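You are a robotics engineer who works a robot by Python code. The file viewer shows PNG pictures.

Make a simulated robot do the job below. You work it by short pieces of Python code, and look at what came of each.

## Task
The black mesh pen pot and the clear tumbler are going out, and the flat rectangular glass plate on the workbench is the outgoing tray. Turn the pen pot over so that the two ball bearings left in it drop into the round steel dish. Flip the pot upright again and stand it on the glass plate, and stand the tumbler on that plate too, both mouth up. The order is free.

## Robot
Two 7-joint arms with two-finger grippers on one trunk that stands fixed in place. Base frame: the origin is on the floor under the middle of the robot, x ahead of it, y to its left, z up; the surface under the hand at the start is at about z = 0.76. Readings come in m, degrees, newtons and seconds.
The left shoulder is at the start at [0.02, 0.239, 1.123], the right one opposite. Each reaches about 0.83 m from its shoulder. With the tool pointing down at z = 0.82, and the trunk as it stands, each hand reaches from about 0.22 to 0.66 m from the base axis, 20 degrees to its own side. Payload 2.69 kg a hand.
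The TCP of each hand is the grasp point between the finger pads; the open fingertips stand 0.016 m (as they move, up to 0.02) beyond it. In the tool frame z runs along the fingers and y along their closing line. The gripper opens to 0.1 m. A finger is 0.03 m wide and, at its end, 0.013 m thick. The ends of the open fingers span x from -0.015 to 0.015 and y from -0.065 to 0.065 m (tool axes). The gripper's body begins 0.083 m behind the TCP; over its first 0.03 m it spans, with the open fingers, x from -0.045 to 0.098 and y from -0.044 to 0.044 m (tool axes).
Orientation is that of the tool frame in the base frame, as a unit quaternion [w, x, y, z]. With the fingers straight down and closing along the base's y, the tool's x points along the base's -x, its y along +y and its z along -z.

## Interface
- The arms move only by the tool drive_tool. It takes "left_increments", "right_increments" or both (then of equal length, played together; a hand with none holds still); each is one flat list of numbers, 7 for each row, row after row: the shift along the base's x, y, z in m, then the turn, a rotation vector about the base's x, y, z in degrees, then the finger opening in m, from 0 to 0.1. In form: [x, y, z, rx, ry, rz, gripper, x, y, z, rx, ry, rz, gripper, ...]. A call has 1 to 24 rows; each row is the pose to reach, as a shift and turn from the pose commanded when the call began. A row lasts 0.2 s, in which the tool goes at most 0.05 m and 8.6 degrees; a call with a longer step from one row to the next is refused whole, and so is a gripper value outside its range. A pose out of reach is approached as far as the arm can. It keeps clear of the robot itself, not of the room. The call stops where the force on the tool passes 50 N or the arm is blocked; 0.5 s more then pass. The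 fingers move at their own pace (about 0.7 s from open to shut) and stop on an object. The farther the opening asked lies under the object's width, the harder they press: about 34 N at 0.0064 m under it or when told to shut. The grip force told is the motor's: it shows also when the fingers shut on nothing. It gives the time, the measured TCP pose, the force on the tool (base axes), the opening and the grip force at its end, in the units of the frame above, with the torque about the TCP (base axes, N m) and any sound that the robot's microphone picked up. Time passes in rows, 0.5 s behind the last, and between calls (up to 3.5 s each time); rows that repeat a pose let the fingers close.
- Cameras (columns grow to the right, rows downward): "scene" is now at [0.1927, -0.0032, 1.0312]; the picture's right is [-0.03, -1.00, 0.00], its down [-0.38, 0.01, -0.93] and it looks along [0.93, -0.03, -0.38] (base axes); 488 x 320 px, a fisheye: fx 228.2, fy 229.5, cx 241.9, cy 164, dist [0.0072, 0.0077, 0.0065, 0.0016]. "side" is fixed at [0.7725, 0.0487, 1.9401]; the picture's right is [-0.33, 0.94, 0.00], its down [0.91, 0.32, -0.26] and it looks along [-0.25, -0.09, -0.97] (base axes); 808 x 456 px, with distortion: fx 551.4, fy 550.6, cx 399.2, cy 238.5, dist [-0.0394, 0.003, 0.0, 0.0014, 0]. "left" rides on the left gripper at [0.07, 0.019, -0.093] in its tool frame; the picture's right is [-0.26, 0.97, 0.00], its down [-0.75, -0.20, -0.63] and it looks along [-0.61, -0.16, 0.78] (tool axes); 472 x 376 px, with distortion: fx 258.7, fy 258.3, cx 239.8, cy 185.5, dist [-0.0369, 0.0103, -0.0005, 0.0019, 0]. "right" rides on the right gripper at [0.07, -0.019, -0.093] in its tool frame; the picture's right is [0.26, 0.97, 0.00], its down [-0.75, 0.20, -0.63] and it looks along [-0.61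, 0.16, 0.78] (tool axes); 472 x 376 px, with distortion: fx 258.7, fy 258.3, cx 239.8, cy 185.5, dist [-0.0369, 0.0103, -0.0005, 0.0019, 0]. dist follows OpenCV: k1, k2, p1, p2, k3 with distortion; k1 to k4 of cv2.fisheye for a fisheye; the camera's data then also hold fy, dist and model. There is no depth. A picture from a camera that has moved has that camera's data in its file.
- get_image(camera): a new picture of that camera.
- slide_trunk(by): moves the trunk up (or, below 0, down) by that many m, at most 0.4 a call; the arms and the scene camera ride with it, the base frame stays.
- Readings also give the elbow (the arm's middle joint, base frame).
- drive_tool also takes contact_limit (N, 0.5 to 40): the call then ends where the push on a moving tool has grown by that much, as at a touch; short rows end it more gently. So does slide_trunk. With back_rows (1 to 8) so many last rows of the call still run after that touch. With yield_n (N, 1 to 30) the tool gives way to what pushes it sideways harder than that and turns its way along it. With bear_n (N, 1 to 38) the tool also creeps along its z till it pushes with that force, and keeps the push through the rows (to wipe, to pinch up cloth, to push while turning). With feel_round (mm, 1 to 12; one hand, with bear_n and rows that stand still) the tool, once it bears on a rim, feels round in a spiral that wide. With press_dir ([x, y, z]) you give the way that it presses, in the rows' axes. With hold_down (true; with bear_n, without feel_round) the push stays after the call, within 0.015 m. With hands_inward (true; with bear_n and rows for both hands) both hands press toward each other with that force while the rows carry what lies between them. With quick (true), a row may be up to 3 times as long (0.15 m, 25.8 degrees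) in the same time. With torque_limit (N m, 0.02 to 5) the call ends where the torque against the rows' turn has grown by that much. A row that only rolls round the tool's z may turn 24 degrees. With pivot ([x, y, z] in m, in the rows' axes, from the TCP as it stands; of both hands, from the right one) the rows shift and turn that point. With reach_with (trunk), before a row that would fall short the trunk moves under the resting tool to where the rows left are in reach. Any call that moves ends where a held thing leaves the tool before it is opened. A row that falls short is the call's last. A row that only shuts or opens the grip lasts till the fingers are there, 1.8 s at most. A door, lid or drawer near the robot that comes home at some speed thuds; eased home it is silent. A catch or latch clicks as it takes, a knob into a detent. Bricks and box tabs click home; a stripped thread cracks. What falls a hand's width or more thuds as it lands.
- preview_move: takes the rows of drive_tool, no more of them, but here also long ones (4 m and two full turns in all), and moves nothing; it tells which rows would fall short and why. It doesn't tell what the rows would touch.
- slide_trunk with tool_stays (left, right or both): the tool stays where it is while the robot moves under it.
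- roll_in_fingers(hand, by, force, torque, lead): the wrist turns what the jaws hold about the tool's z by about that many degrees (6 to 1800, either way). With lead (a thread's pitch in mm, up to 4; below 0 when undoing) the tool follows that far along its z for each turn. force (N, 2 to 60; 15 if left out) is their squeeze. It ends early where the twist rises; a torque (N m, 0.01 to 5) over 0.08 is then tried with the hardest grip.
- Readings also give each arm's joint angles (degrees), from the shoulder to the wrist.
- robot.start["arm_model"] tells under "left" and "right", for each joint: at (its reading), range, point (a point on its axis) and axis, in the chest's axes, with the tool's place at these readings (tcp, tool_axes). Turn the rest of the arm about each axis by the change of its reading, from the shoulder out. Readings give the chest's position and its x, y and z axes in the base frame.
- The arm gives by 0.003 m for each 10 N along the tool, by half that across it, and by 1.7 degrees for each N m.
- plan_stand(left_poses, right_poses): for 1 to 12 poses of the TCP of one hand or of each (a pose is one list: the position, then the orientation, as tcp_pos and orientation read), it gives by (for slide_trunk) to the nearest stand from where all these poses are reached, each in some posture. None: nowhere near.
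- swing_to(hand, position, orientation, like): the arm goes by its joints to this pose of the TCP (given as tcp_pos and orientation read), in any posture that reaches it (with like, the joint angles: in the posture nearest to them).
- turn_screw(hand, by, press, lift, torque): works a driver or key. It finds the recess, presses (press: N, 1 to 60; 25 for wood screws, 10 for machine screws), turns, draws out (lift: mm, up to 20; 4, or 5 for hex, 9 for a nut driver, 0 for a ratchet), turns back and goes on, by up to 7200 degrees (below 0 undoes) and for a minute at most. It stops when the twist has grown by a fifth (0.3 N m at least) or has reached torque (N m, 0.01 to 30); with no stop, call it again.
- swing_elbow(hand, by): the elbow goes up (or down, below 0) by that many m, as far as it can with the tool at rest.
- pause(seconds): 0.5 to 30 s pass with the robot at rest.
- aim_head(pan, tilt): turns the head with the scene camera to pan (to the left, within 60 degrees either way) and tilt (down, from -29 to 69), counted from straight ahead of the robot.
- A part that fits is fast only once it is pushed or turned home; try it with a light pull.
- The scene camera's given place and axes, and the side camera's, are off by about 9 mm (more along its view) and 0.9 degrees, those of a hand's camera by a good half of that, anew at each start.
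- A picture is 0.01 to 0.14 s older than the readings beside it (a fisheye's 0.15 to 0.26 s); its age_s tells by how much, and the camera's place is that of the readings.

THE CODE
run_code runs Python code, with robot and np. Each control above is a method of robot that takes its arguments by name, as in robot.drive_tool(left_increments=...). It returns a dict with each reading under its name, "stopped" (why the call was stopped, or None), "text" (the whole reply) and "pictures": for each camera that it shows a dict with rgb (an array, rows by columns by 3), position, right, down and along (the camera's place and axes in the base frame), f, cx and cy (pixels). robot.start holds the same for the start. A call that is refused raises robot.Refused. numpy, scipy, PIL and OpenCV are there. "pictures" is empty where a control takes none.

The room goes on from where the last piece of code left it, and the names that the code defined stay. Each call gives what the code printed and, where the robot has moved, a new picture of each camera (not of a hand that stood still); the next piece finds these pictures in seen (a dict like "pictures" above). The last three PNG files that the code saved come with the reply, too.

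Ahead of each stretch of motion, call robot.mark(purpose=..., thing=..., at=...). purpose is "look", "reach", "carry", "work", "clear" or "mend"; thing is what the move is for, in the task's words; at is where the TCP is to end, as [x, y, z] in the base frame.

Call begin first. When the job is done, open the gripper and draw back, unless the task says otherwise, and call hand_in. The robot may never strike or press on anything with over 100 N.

Request:
begin()

```text
The code runs in /workdir/runs/start0.
time: 0.0
left_tcp_pos: [0.5141, 0.2753, 1.1079]
left_orientation: [0.0, 0.0, 1.0, 0.0]
left_force: [0.2, 0.0, 0.5]
left_wrist_torque: [0.01, 0.01, -0.02]
left_width: 0.0999
left_finger_force: 0.1
left_joint angles: [151.2, 3.3, -2.4, 80.1, -1.8, -70.0, -3.1]
left_elbow: [0.2028, 0.2569, 1.3926]
right_tcp_pos: [0.4523, -0.1717, 1.1096]
right_orientation: [-0.001, 0.0, 1.0, 0.0]
right_force: [1.0, -0.1, -0.1]
right_wrist_torque: [-0.03, 0.02, 0.01]
right_width: 0.1001
right_finger_force: 0.0
right_joint angles: [160.9, -0.2, 11.8, 95.7, -4.4, -64.7, 13.1]
right_elbow: [0.1538, -0.2317, 1.4141]
trunk travel left (down, up): [-0.35, 0.34]
chest position: [0.0191, -0.0004, 1.1237]
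chest axes: [[0.9999, -0.0002, -0.0173], [0.0002, 1.0, 0.0], [0.0173, 0.0, 0.9999]]
head pan, tilt: [-1.7, 21.1]
at 0 s; pictures: scene, right, left, side
```

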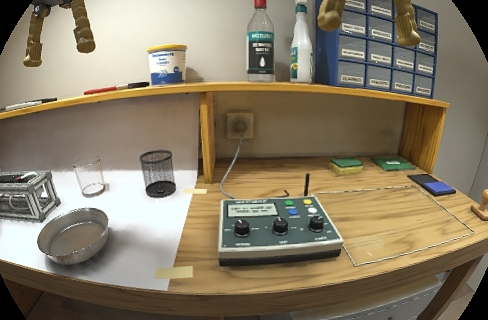

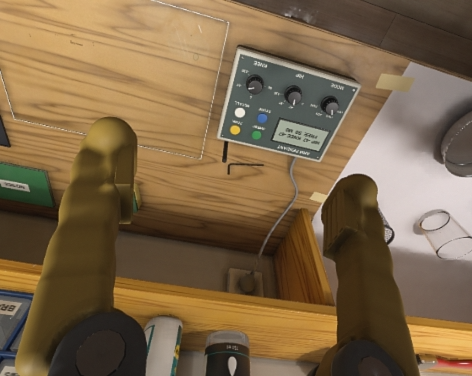

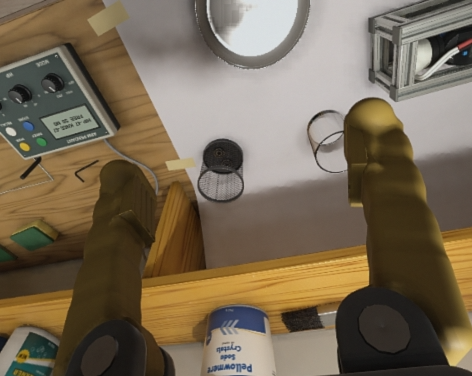

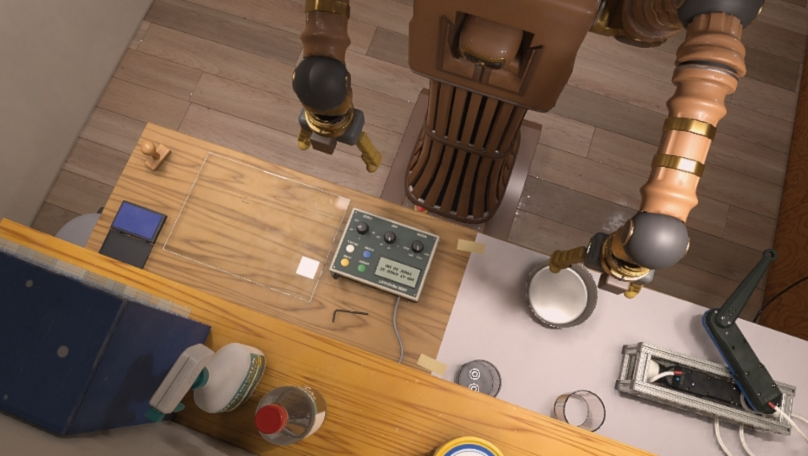

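```python
import numpy as np, cv2, pprint
from PIL import Image
S=robot.start
print(S.keys())
for k,v in S['pictures'].items():
    print(k,{a:(b if a!='rgb' else b.shape) for a,b in v.items()})
pprint.pprint(S['arm_model'])
def save(img,name,box=None,s=3):
    im=Image.fromarray(img)
    if box: im=im.crop(box)
    im=im.resize((im.width*s,im.height*s),Image.LANCZOS); im.save(name)
P0=S['pictures']
save(P0['scene']['rgb'],'a.png',s=3)
save(P0['side']['rgb'],'b.png',s=2)
save(P0['left']['rgb'],'c.png',s=3)
```

```text
dict_keys(['stopped', 'text', 'time', 'left_tcp_pos', 'left_orientation', 'left_force', 'left_wrist_torque', 'left_width', 'left_finger_force', 'left_joint angles', 'left_elbow', 'right_tcp_pos', 'right_orientation', 'right_force', 'right_wrist_torque', 'right_width', 'right_finger_force', 'right_joint angles', 'right_elbow', 'trunk travel left (down, up)', 'chest position', 'chest axes', 'head pan, tilt', 'pictures', 'arm_model'])
scene {'position': array([ 0.1927, -0.0032,  1.0312]), 'right': array([-2.990e-02, -9.996e-01,  5.000e-04]), 'down': array([-0.3759,  0.0108, -0.9266]), 'along': array([ 0.9262, -0.0279, -0.3761]), 'f': 228.2, 'cx': 241.9, 'cy': 164.0, 'fy': 229.5, 'dist': array([0.0072, 0.0077, 0.0065, 0.0016]), 'model': 'fisheye', 'age_s': 0.184, 'rgb': (320, 488, 3)}
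right {'position': array([ 0.3819, -0.1896,  1.2022]), 'right': array([-2.574e-01,  9.663e-01, -7.000e-04]), 'down': array([0.7508, 0.2004, 0.6293]), 'along': array([ 0.6082,  0.1615, -0.7772]), 'f': 258.7, 'cx': 239.8, 'cy': 185.5, 'fy': 258.3, 'dist': array([-0.0369,  0.0103, -0.0005,  0.0019,  0.    ]), 'model': 'radial', 'age_s': 0.027, 'rgb': (376, 472, 3)}
left {'position': array([0.4434, 0.2939, 1.1998]), 'right': array([2.604e-01, 9.655e-01, 5.000e-04]), 'down': array([ 0.7508, -0.2028,  0.6287]), 'along': array([ 0.6071, -0.1633, -0.7776]), 'f': 258.7, 'cx': 239.8, 'cy': 185.5, 'fy': 258.3, 'dist': array([-0.0369,  0.0103, -0.0005,  0.0019,  0.    ]), 'model': 'radial', 'age_s': 0.053, 'rgb': (376, 472, 3)}
side {'position': array([0.7725, 0.0487, 1.9401]), 'right': array([-0.3295,  0.9441,  0.    ]), 'down': array([ 0.9117,  0.3182, -0.2601]), 'along': array([-0.2456, -0.0857, -0.9656]), 'f': 551.4, 'cx': 399.2, 'cy': 238.5, 'fy': 550.6, 'dist': array([-0.0394,  0.003 ,  0.    ,  0.0014,  0.    ]), 'model': 'radial', 'age_s': 0.041, 'rgb': (456, 808, 3)}
{'left': {'at': [151.15, 3.35, -2.36, 80.08, -1.81, -70.04, -3.11],
          'axis': [[0.0, -1.0, 0.0],
                   [-0.8841, 0.0, 0.4673],
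                   [-0.4665, -0.0584, -0.8826],
                   [-0.0637, 0.9974, -0.0323],
                   [-0.9494, -0.0506, 0.31],
                   [0.054, -0.9985, 0.0022],
                   [-0.0333, 0.0004, 0.9994]],
          'point': [[0.0006, 0.1698, 0.0004],
                    [0.0006, 0.2388, 0.0004],
                    [0.0457, 0.2444, 0.0858],
                    [0.1771, 0.2588, 0.2711],
                    [0.2766, 0.2652, 0.2697],
                    [0.4687, 0.2754, 0.207],
                    [0.4705, 0.2754, 0.152]],
          'range': [[-66.0, 170.0],
                    [-23.0, 147.0],
                    [-147.0, 147.0],
                    [2.0, 144.0],
                    [-164.0, 164.0],
                    [-115.0, 115.0],
                    [-172.0, 172.0]],
          'slides': [False, False, False, False, False, False, False],
          'tcp': [0.4755, 0.2753, 0.0021],
          'tool_axes': [[-0.9994, 0.0002, -0.0333],
                        [0.0002, 1.0, -0.0004],
                        [0.0333, -0.0004, -0.9994]]},
 'right': {'at': [160.87, -0.16, 11.84, 95.72, -4.36, -64.66, 13.05],
           'axis': [[0.0, -1.0, 0.0],
                    [0.9503, 0.0, -0.3114],
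                    [0.3113, 0.0028, 0.9503],
                    [-0.1958, 0.9787, 0.0613],
                    [0.8943, 0.2038, -0.3984],
                    [0.2258, -0.9741, 0.0084],
                    [0.0335, -0.0009, -0.9994]],
           'point': [[0.0006, -0.1698, 0.0004],
                     [0.0006, -0.2388, 0.0004],
                     [0.0307, -0.2386, 0.0923],
                     [0.1285, -0.2319, 0.2978],
                     [0.2255, -0.2118, 0.2869],
                     [0.4065, -0.1705, 0.2063],
                     [0.4083, -0.1706, 0.1513]],
           'range': [[-66.0, 170.0],
                     [-23.0, 147.0],
                     [-147.0, 147.0],
                     [2.0, 144.0],
                     [-164.0, 164.0],
                     [-115.0, 115.0],
                     [-172.0, 172.0]],
           'slides': [False, False, False, False, False, False, False],
           'tcp': [0.4134, -0.1707, 0.0014],
           'tool_axes': [[-0.9994, -0.0001, -0.0335],
                         [-0.0001, 1.0, -0.0009],
                         [0.0335, -0.0009, -0.9994]]}}
at 0 s; pictures: a.png, b.png, c.png
```

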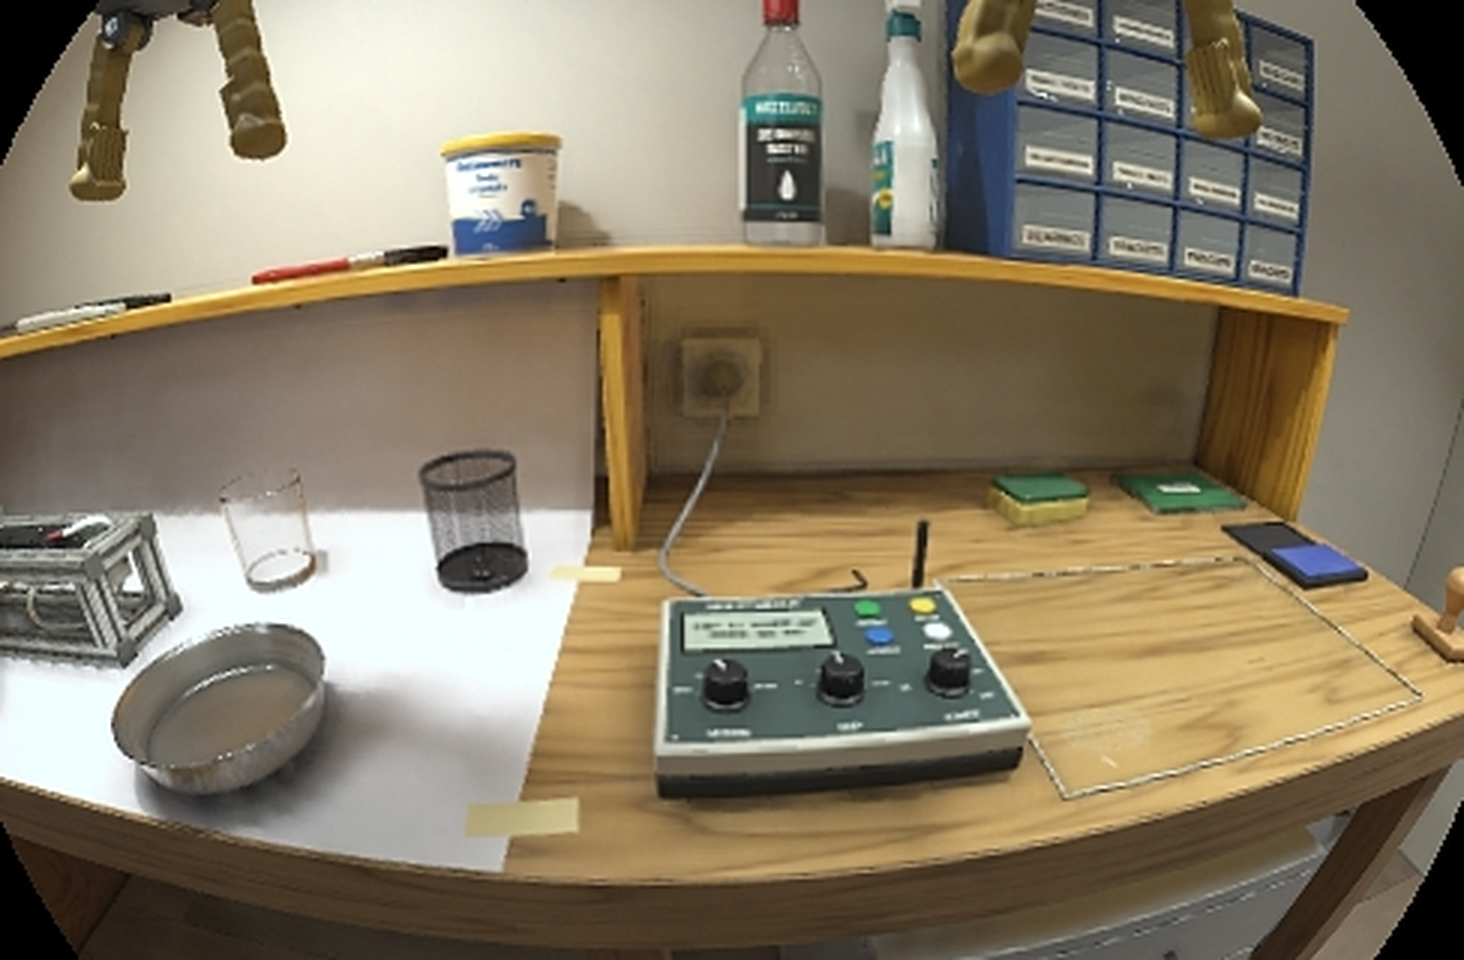

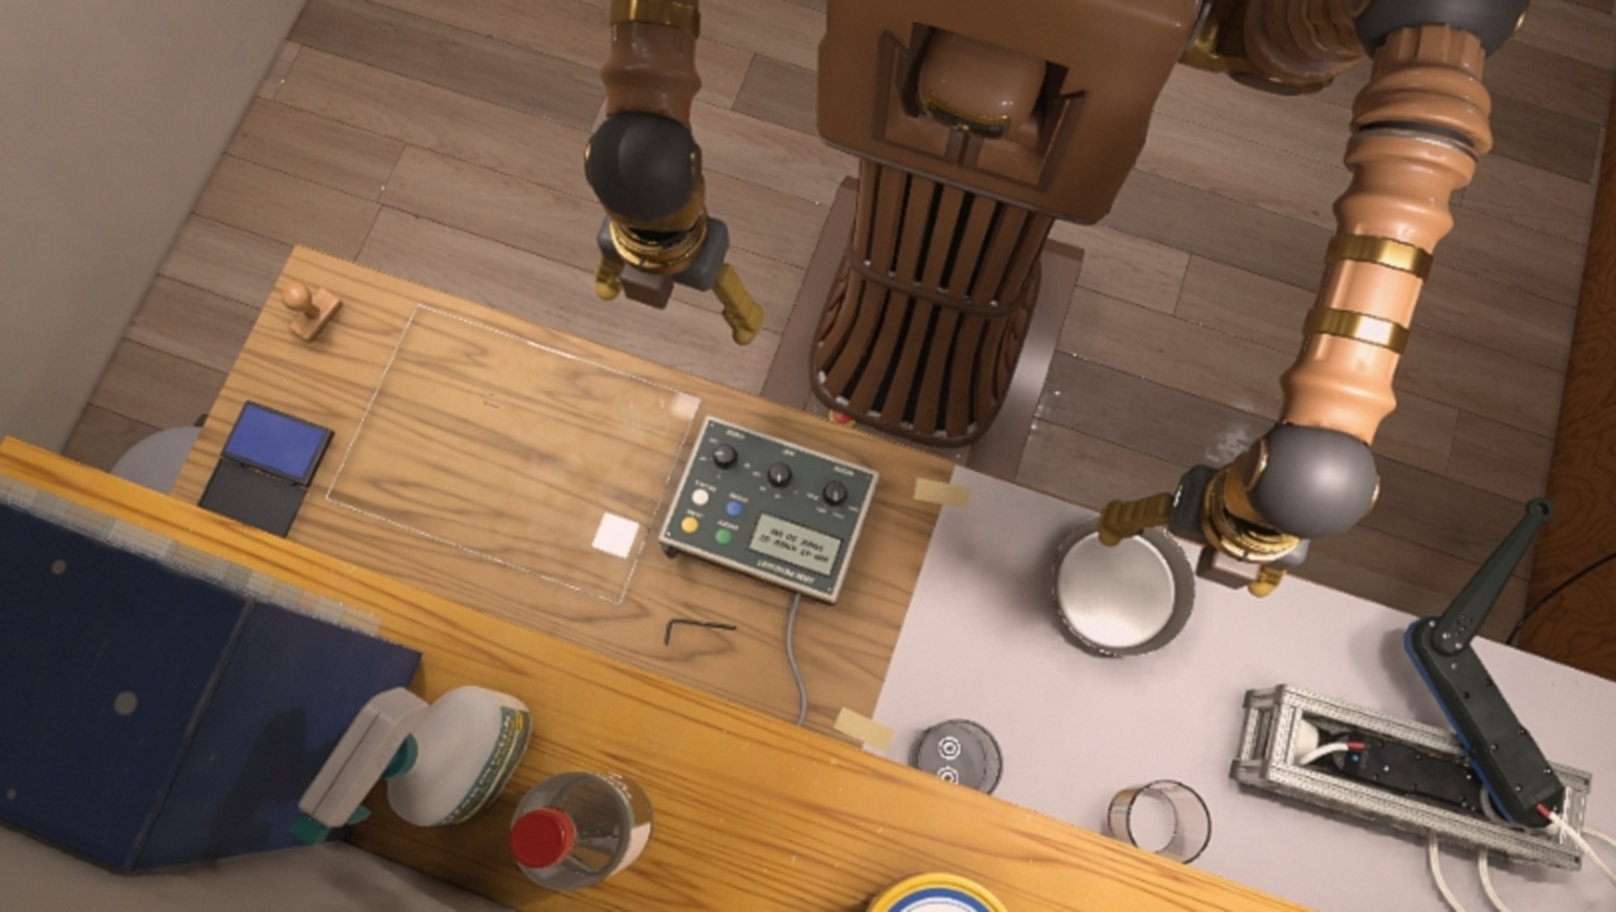

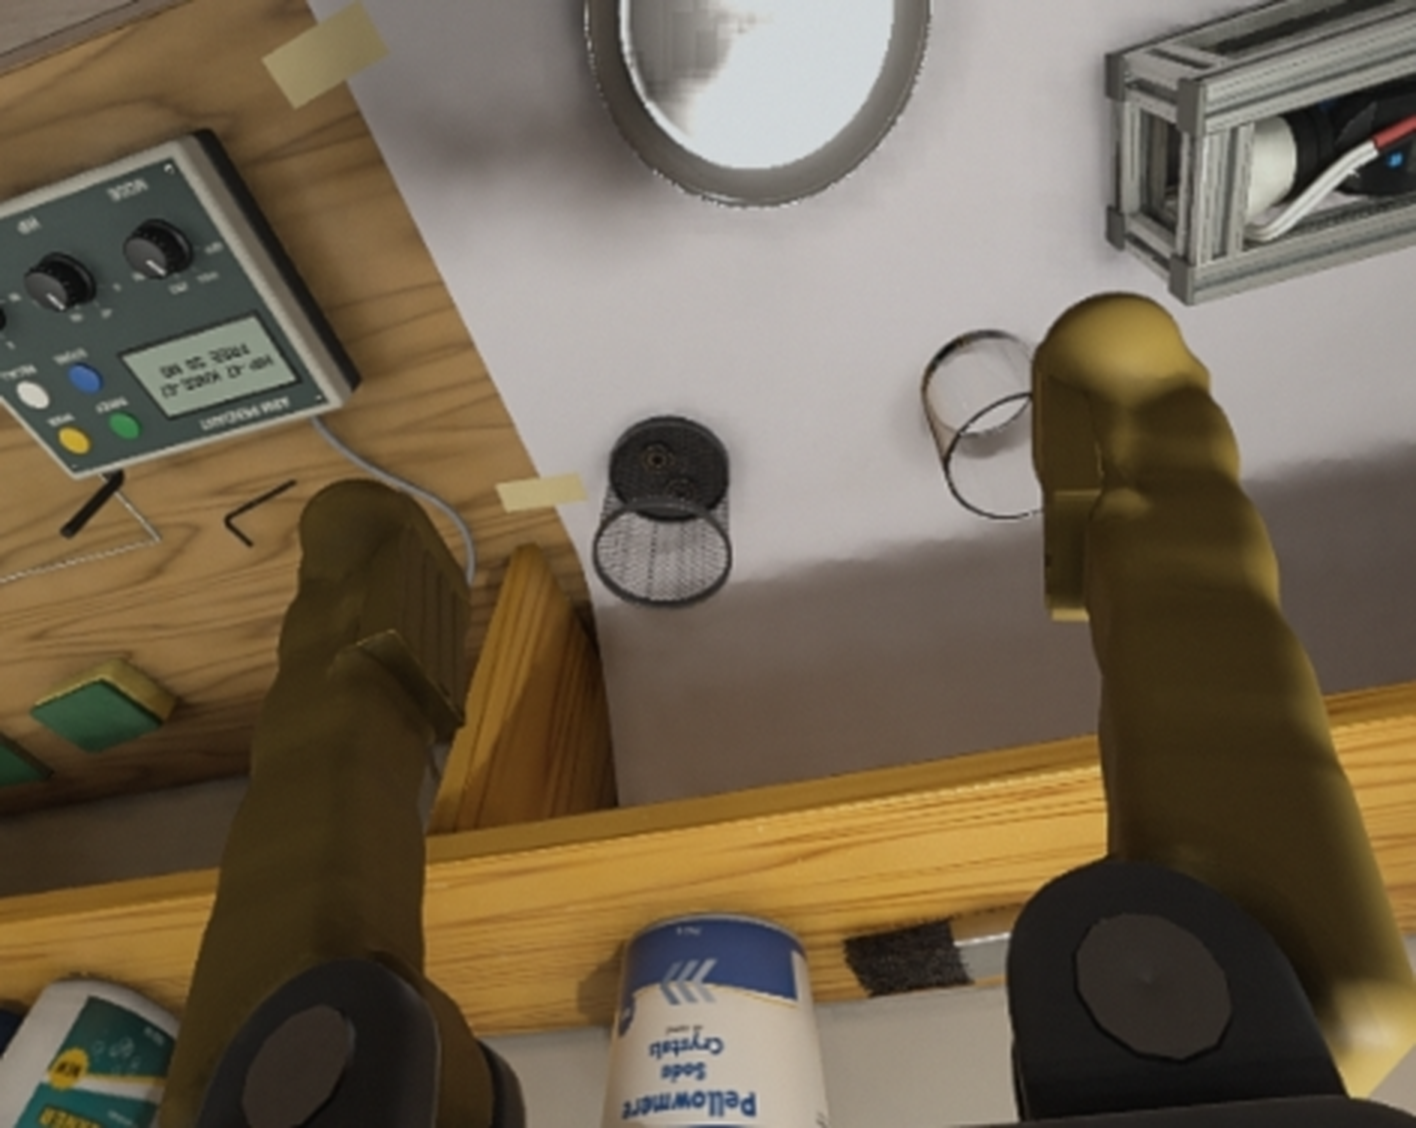

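```python
def K(c): return np.array([[c['f'],0,c['cx']],[0,c.get('fy',c['f']),c['cy']],[0,0,1.]])
def Rm(c): return np.array([c['right'],c['down'],c['along']]).T
def ray(c,uv):
    p=np.array(uv,float).reshape(-1,1,2)
    if c.get('model')=='fisheye': n=cv2.fisheye.undistortPoints(p,K(c),np.array(c['dist'],float))
    else: n=cv2.undistortPoints(p,K(c),np.array(c['dist'],float))
    n=n.reshape(-1,2); d=np.c_[n,np.ones(len(n))]@Rm(c).T
    d/=np.linalg.norm(d,axis=1)[:,None]
    return d if np.ndim(uv)>1 else d[0]
def proj(c,X):
    X=np.array(X,float); one=X.ndim==1
    Y=((X.reshape(-1,3)-c['position'])@Rm(c)).reshape(-1,1,3)
    if c.get('model')=='fisheye': uv,_=cv2.fisheye.projectPoints(Y,np.zeros(3),np.zeros(3),K(c),np.array(c['dist'],float))
    else: uv,_=cv2.projectPoints(Y,np.zeros(3),np.zeros(3),K(c),np.array(c['dist'],float))
    uv=uv.reshape(-1,2); return uv[0] if one else uv
def onz(c,uv,z):
    d=ray(c,uv); return c['position']+d*(z-c['position'][2])/d[2]
def tri(lst):
    A=np.zeros((3,3));b=np.zeros(3)
    for c,uv in lst:
        d=ray(c,uv);M=np.eye(3)-np.outer(d,d);A+=M;b+=M@c['position']
    X=np.linalg.solve(A,b)
    return X,[np.round(proj(c,X)-np.array(uv),1) for c,uv in lst]
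def grid(img,name,box,s=8,step=10):
    im=Image.fromarray(img).crop(box); im=im.resize((im.width*s,im.height*s),Image.BICUBIC)
    a=np.array(im).copy()
    for x in range((box[0]//step+1)*step,box[2],step):
        X=int((x-box[0]+.5)*s); cv2.line(a,(X,0),(X,12),(255,0,0),1); cv2.putText(a,str(x),(X-12,24),0,0.4,(255,0,0),1)
        for y in range((box[1]//step+1)*step,box[3],step):
            cv2.circle(a,(X,int((y-box[1]+.5)*s)),1,(255,0,0),-1)
    for y in range((box[1]//step+1)*step,box[3],step):
        Y=int((y-box[1]+.5)*s); cv2.line(a,(0,Y),(12,Y),(255,0,0),1); cv2.putText(a,str(y),(14,Y+4),0,0.4,(255,0,0),1)
    Image.fromarray(a).save(name)
grid(P0['scene']['rgb'],'a.png',(20,130,220,290),7)
grid(P0['side']['rgb'],'b.png',(400,240,660,456),6)
grid(P0['left']['rgb'],'c.png',(150,0,400,220),6)
```

```text
at 0 s; pictures: a.png, b.png, c.png
```

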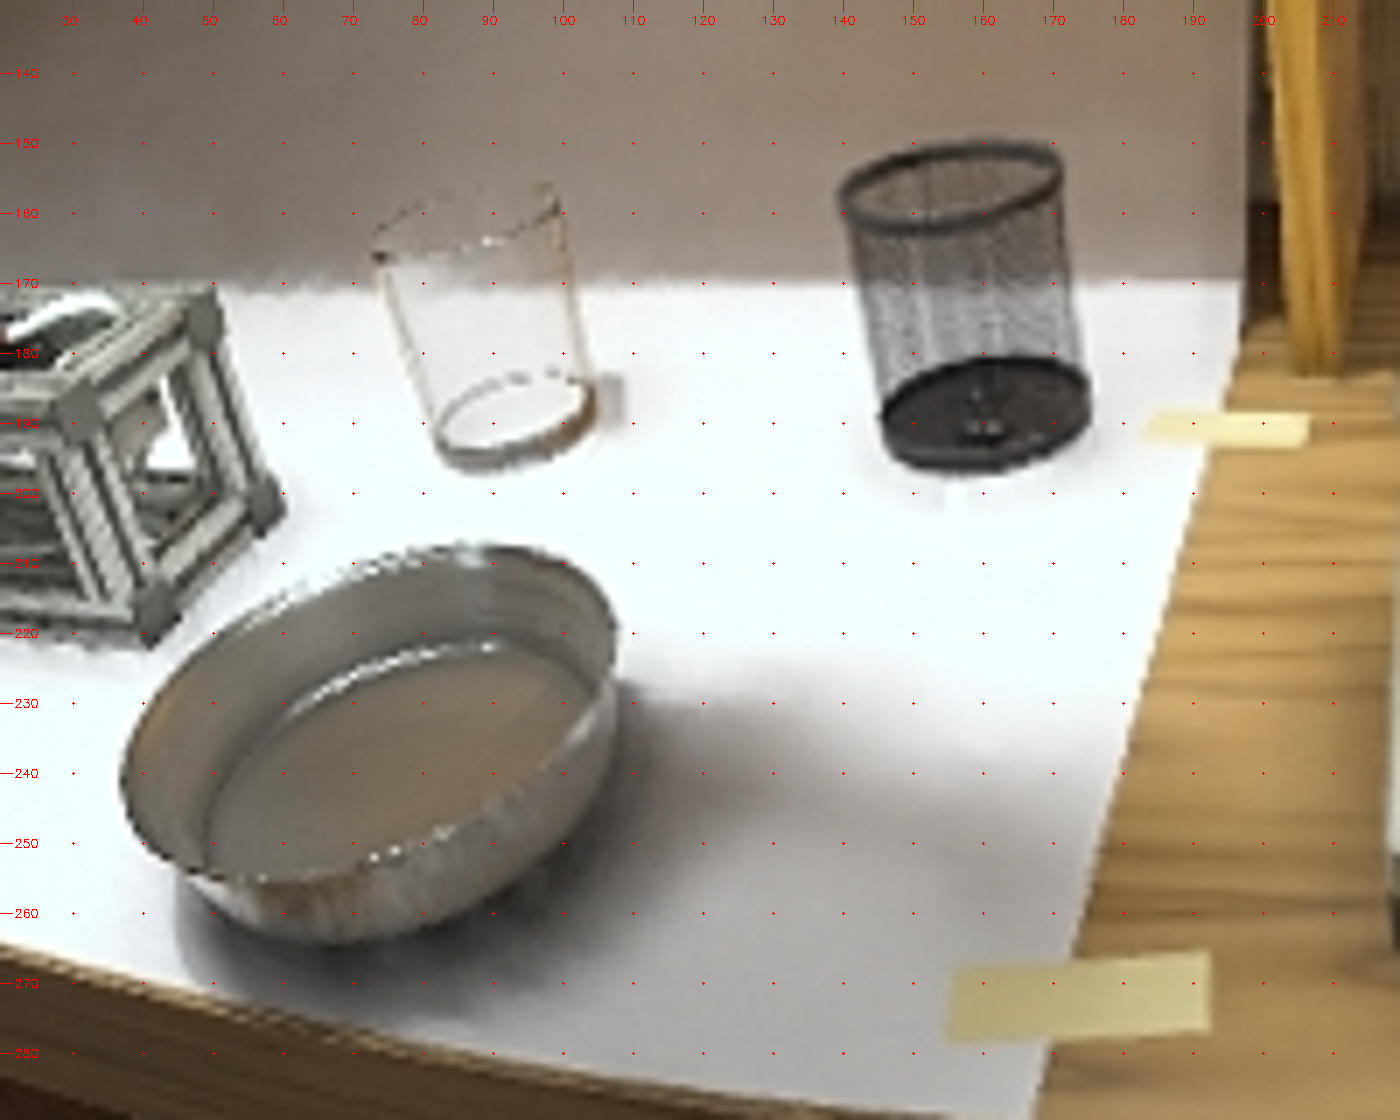

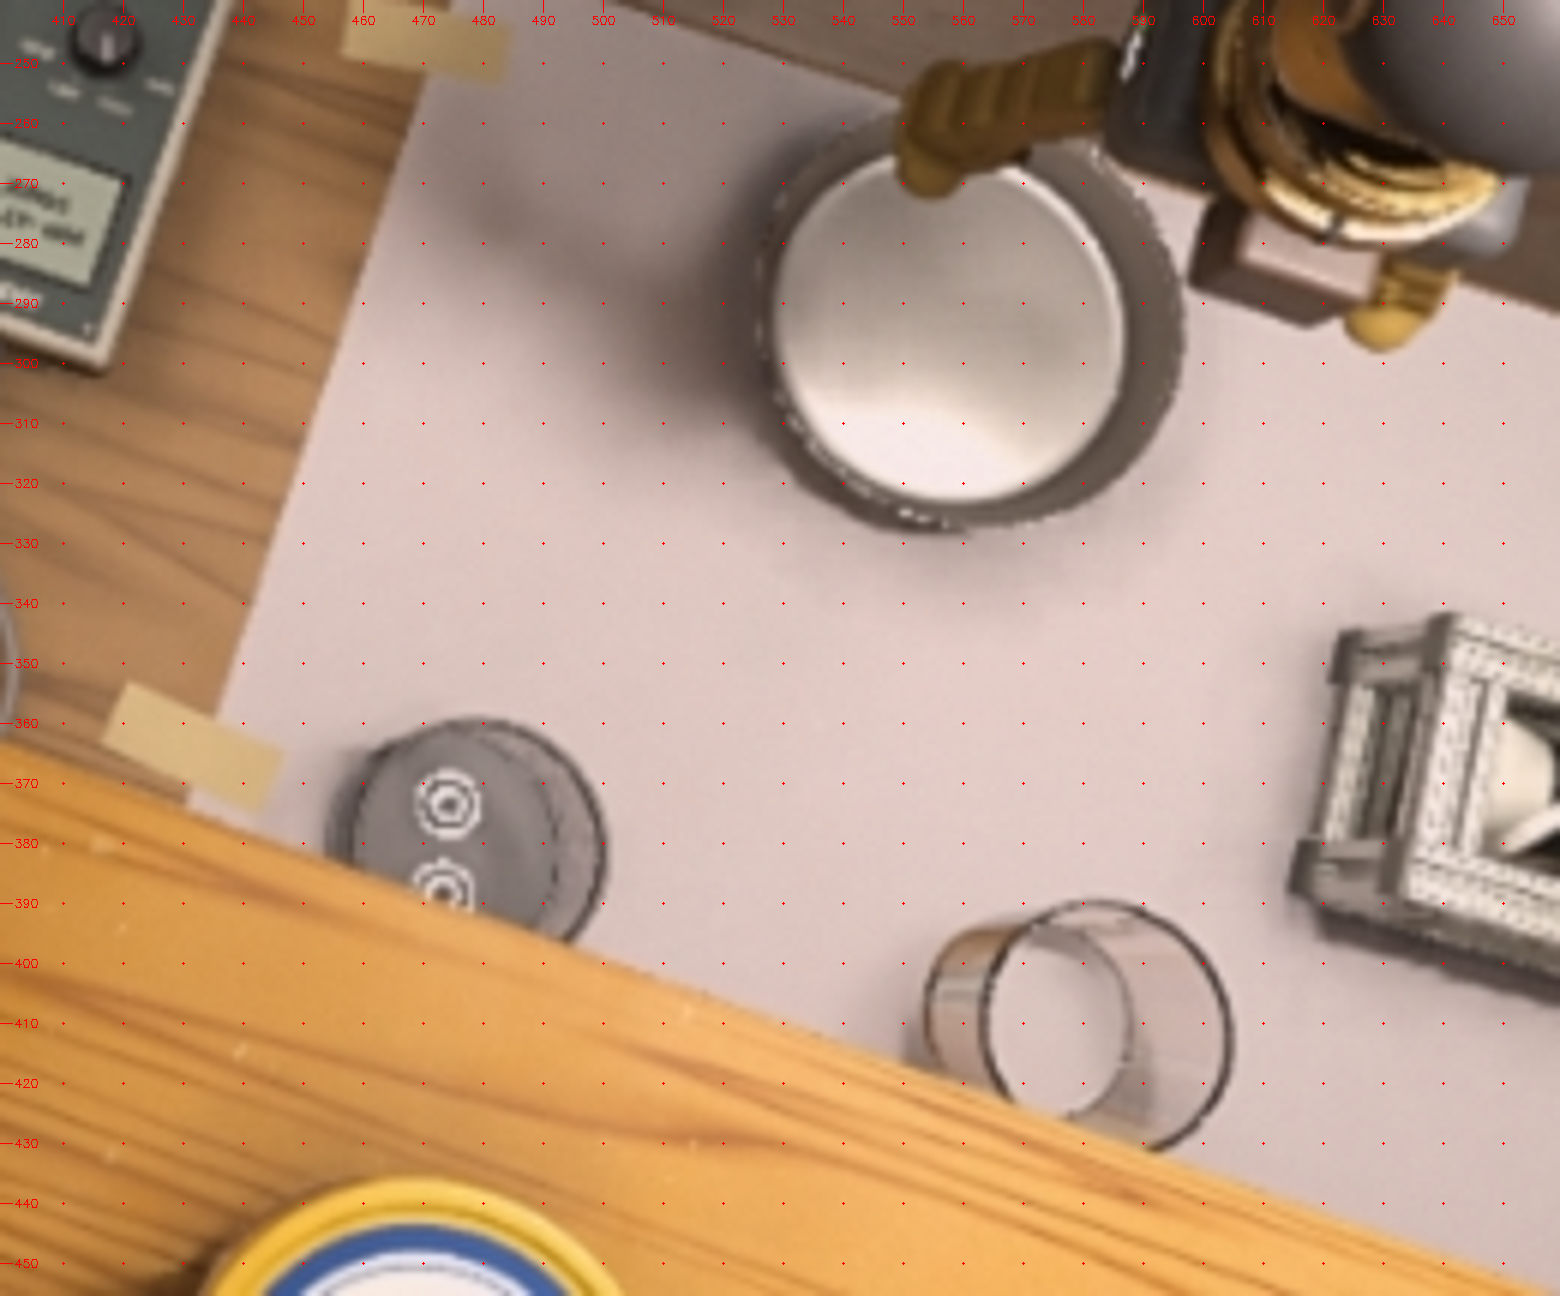

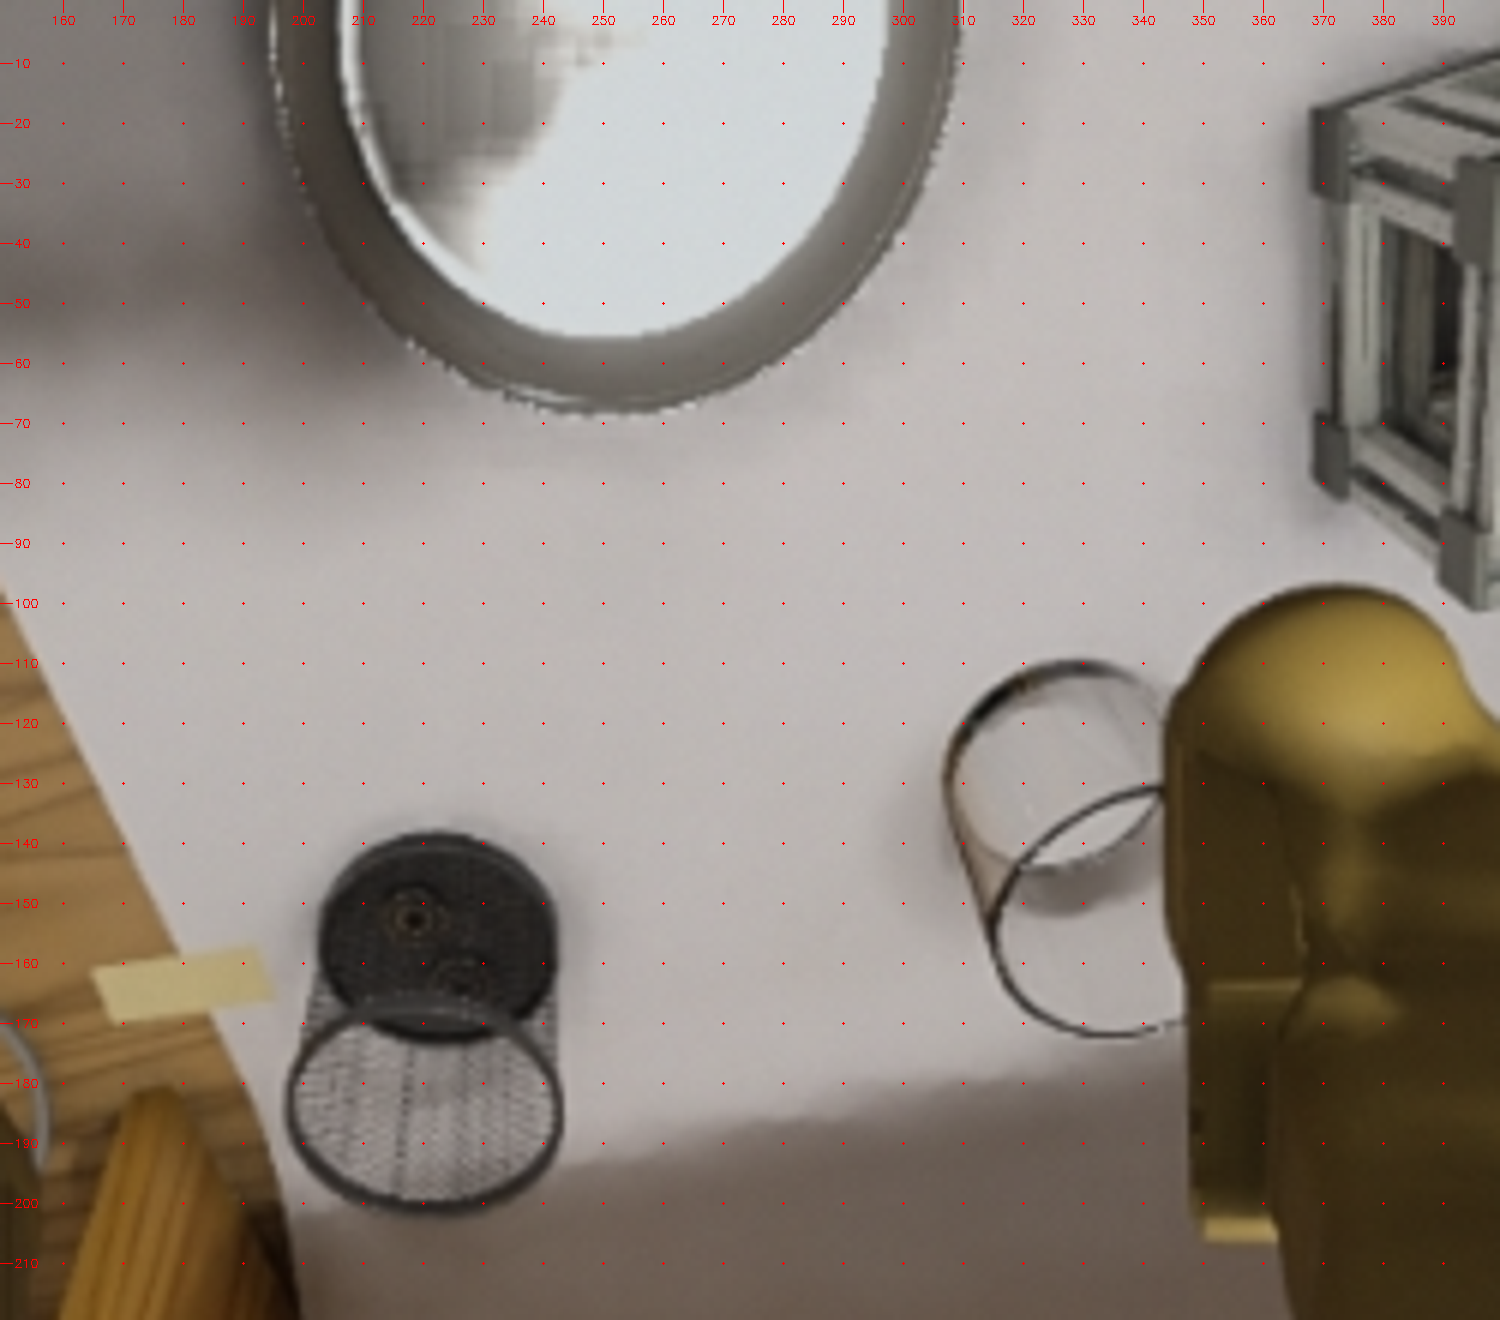

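```python
grid(P0['scene']['rgb'],'a.png',(190,140,488,290),5)
grid(P0['side']['rgb'],'b.png',(130,120,490,390),4)
grid(P0['right']['rgb'],'c.png',(0,0,472,300),3,20)
```

```text
at 0 s; pictures: a.png, b.png, c.png
```

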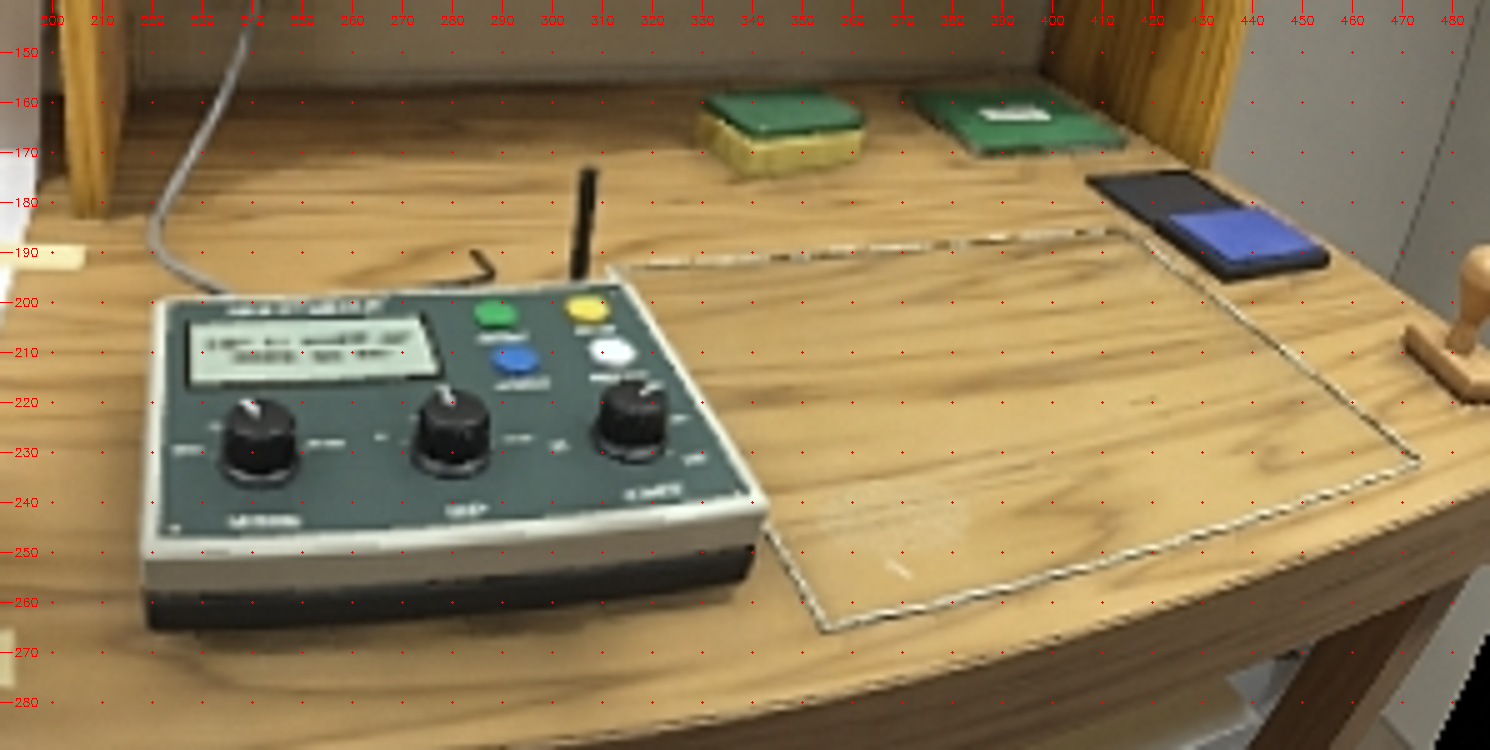

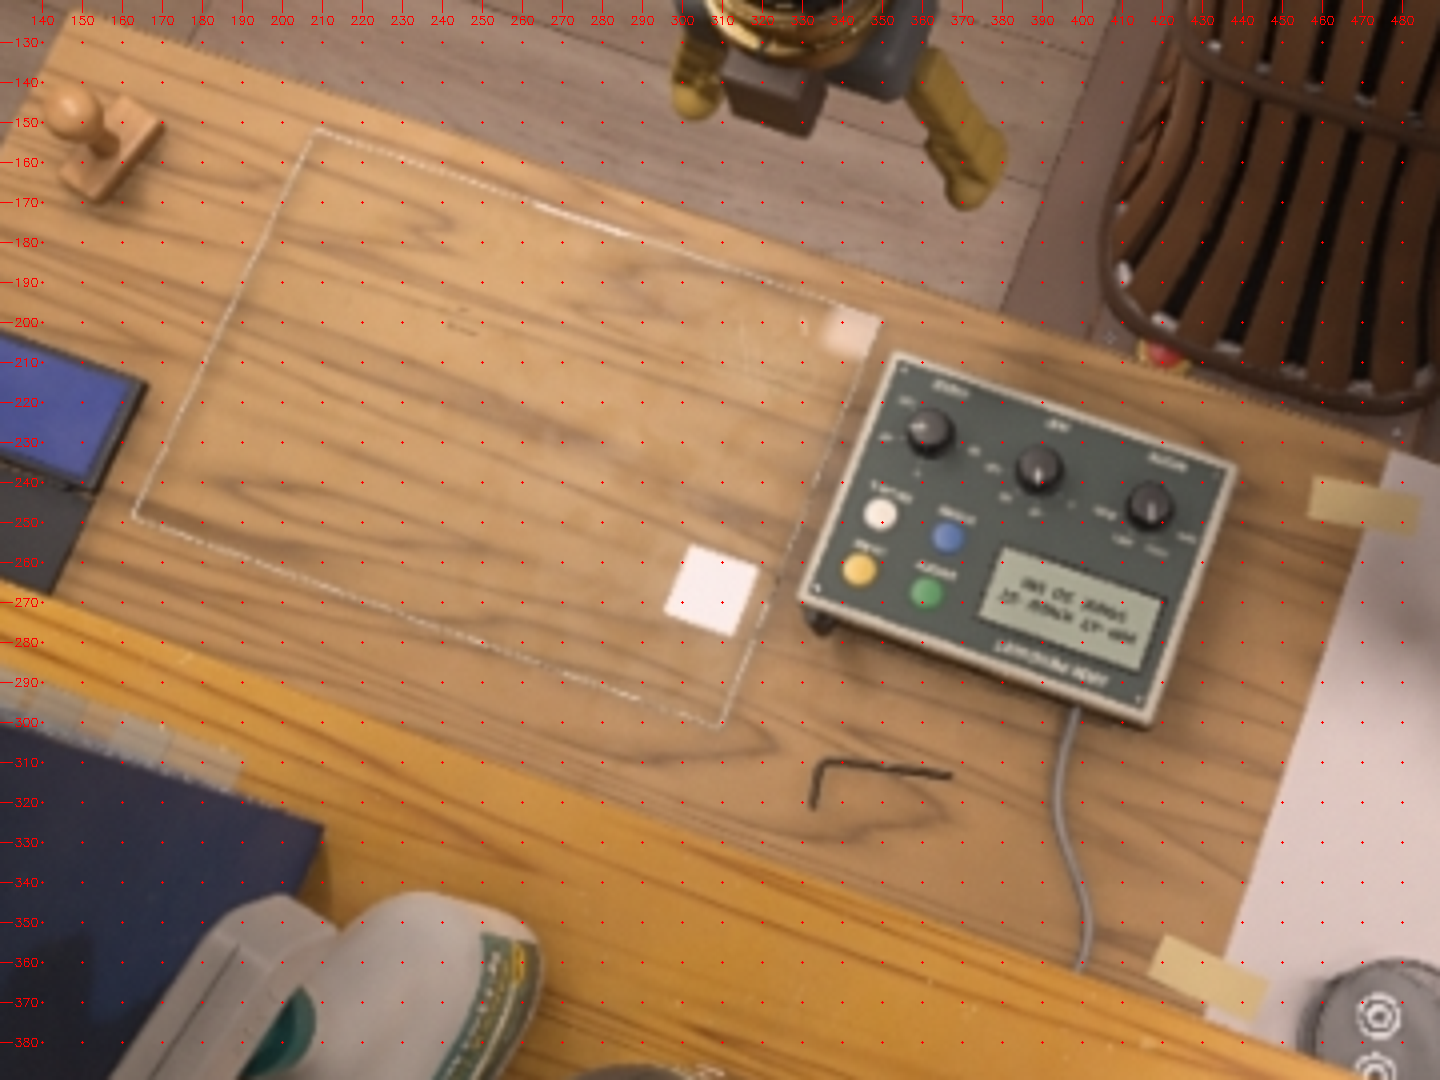

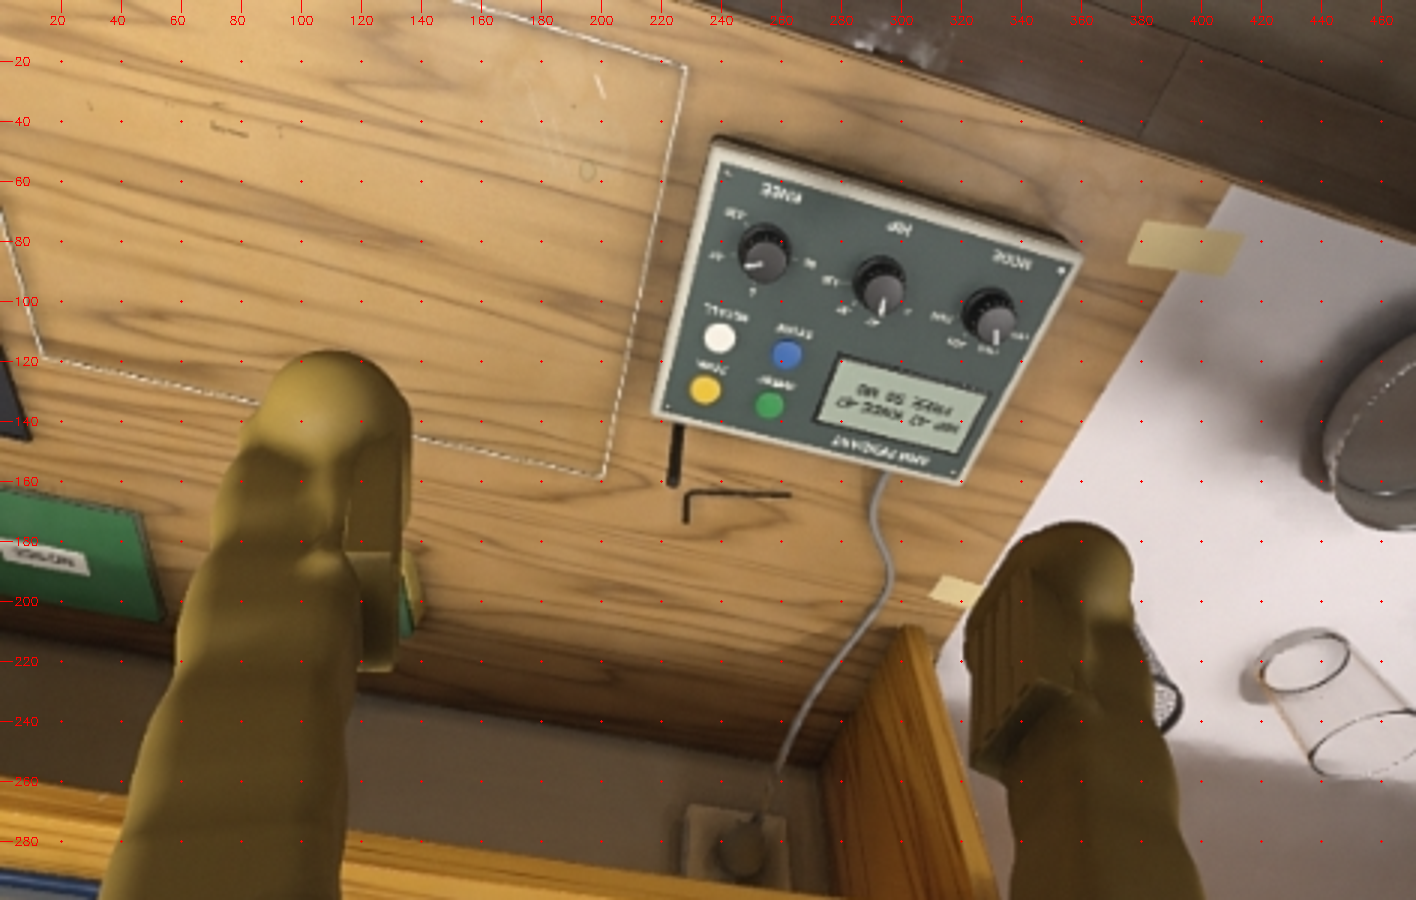

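```python
grid(P0['left']['rgb'],'a.png',(0,0,210,260),6)
grid(P0['right']['rgb'],'b.png',(180,10,430,220),6)
grid(P0['side']['rgb'],'c.png',(290,180,500,385),7)
```

```text
at 0 s; pictures: a.png, b.png, c.png
```

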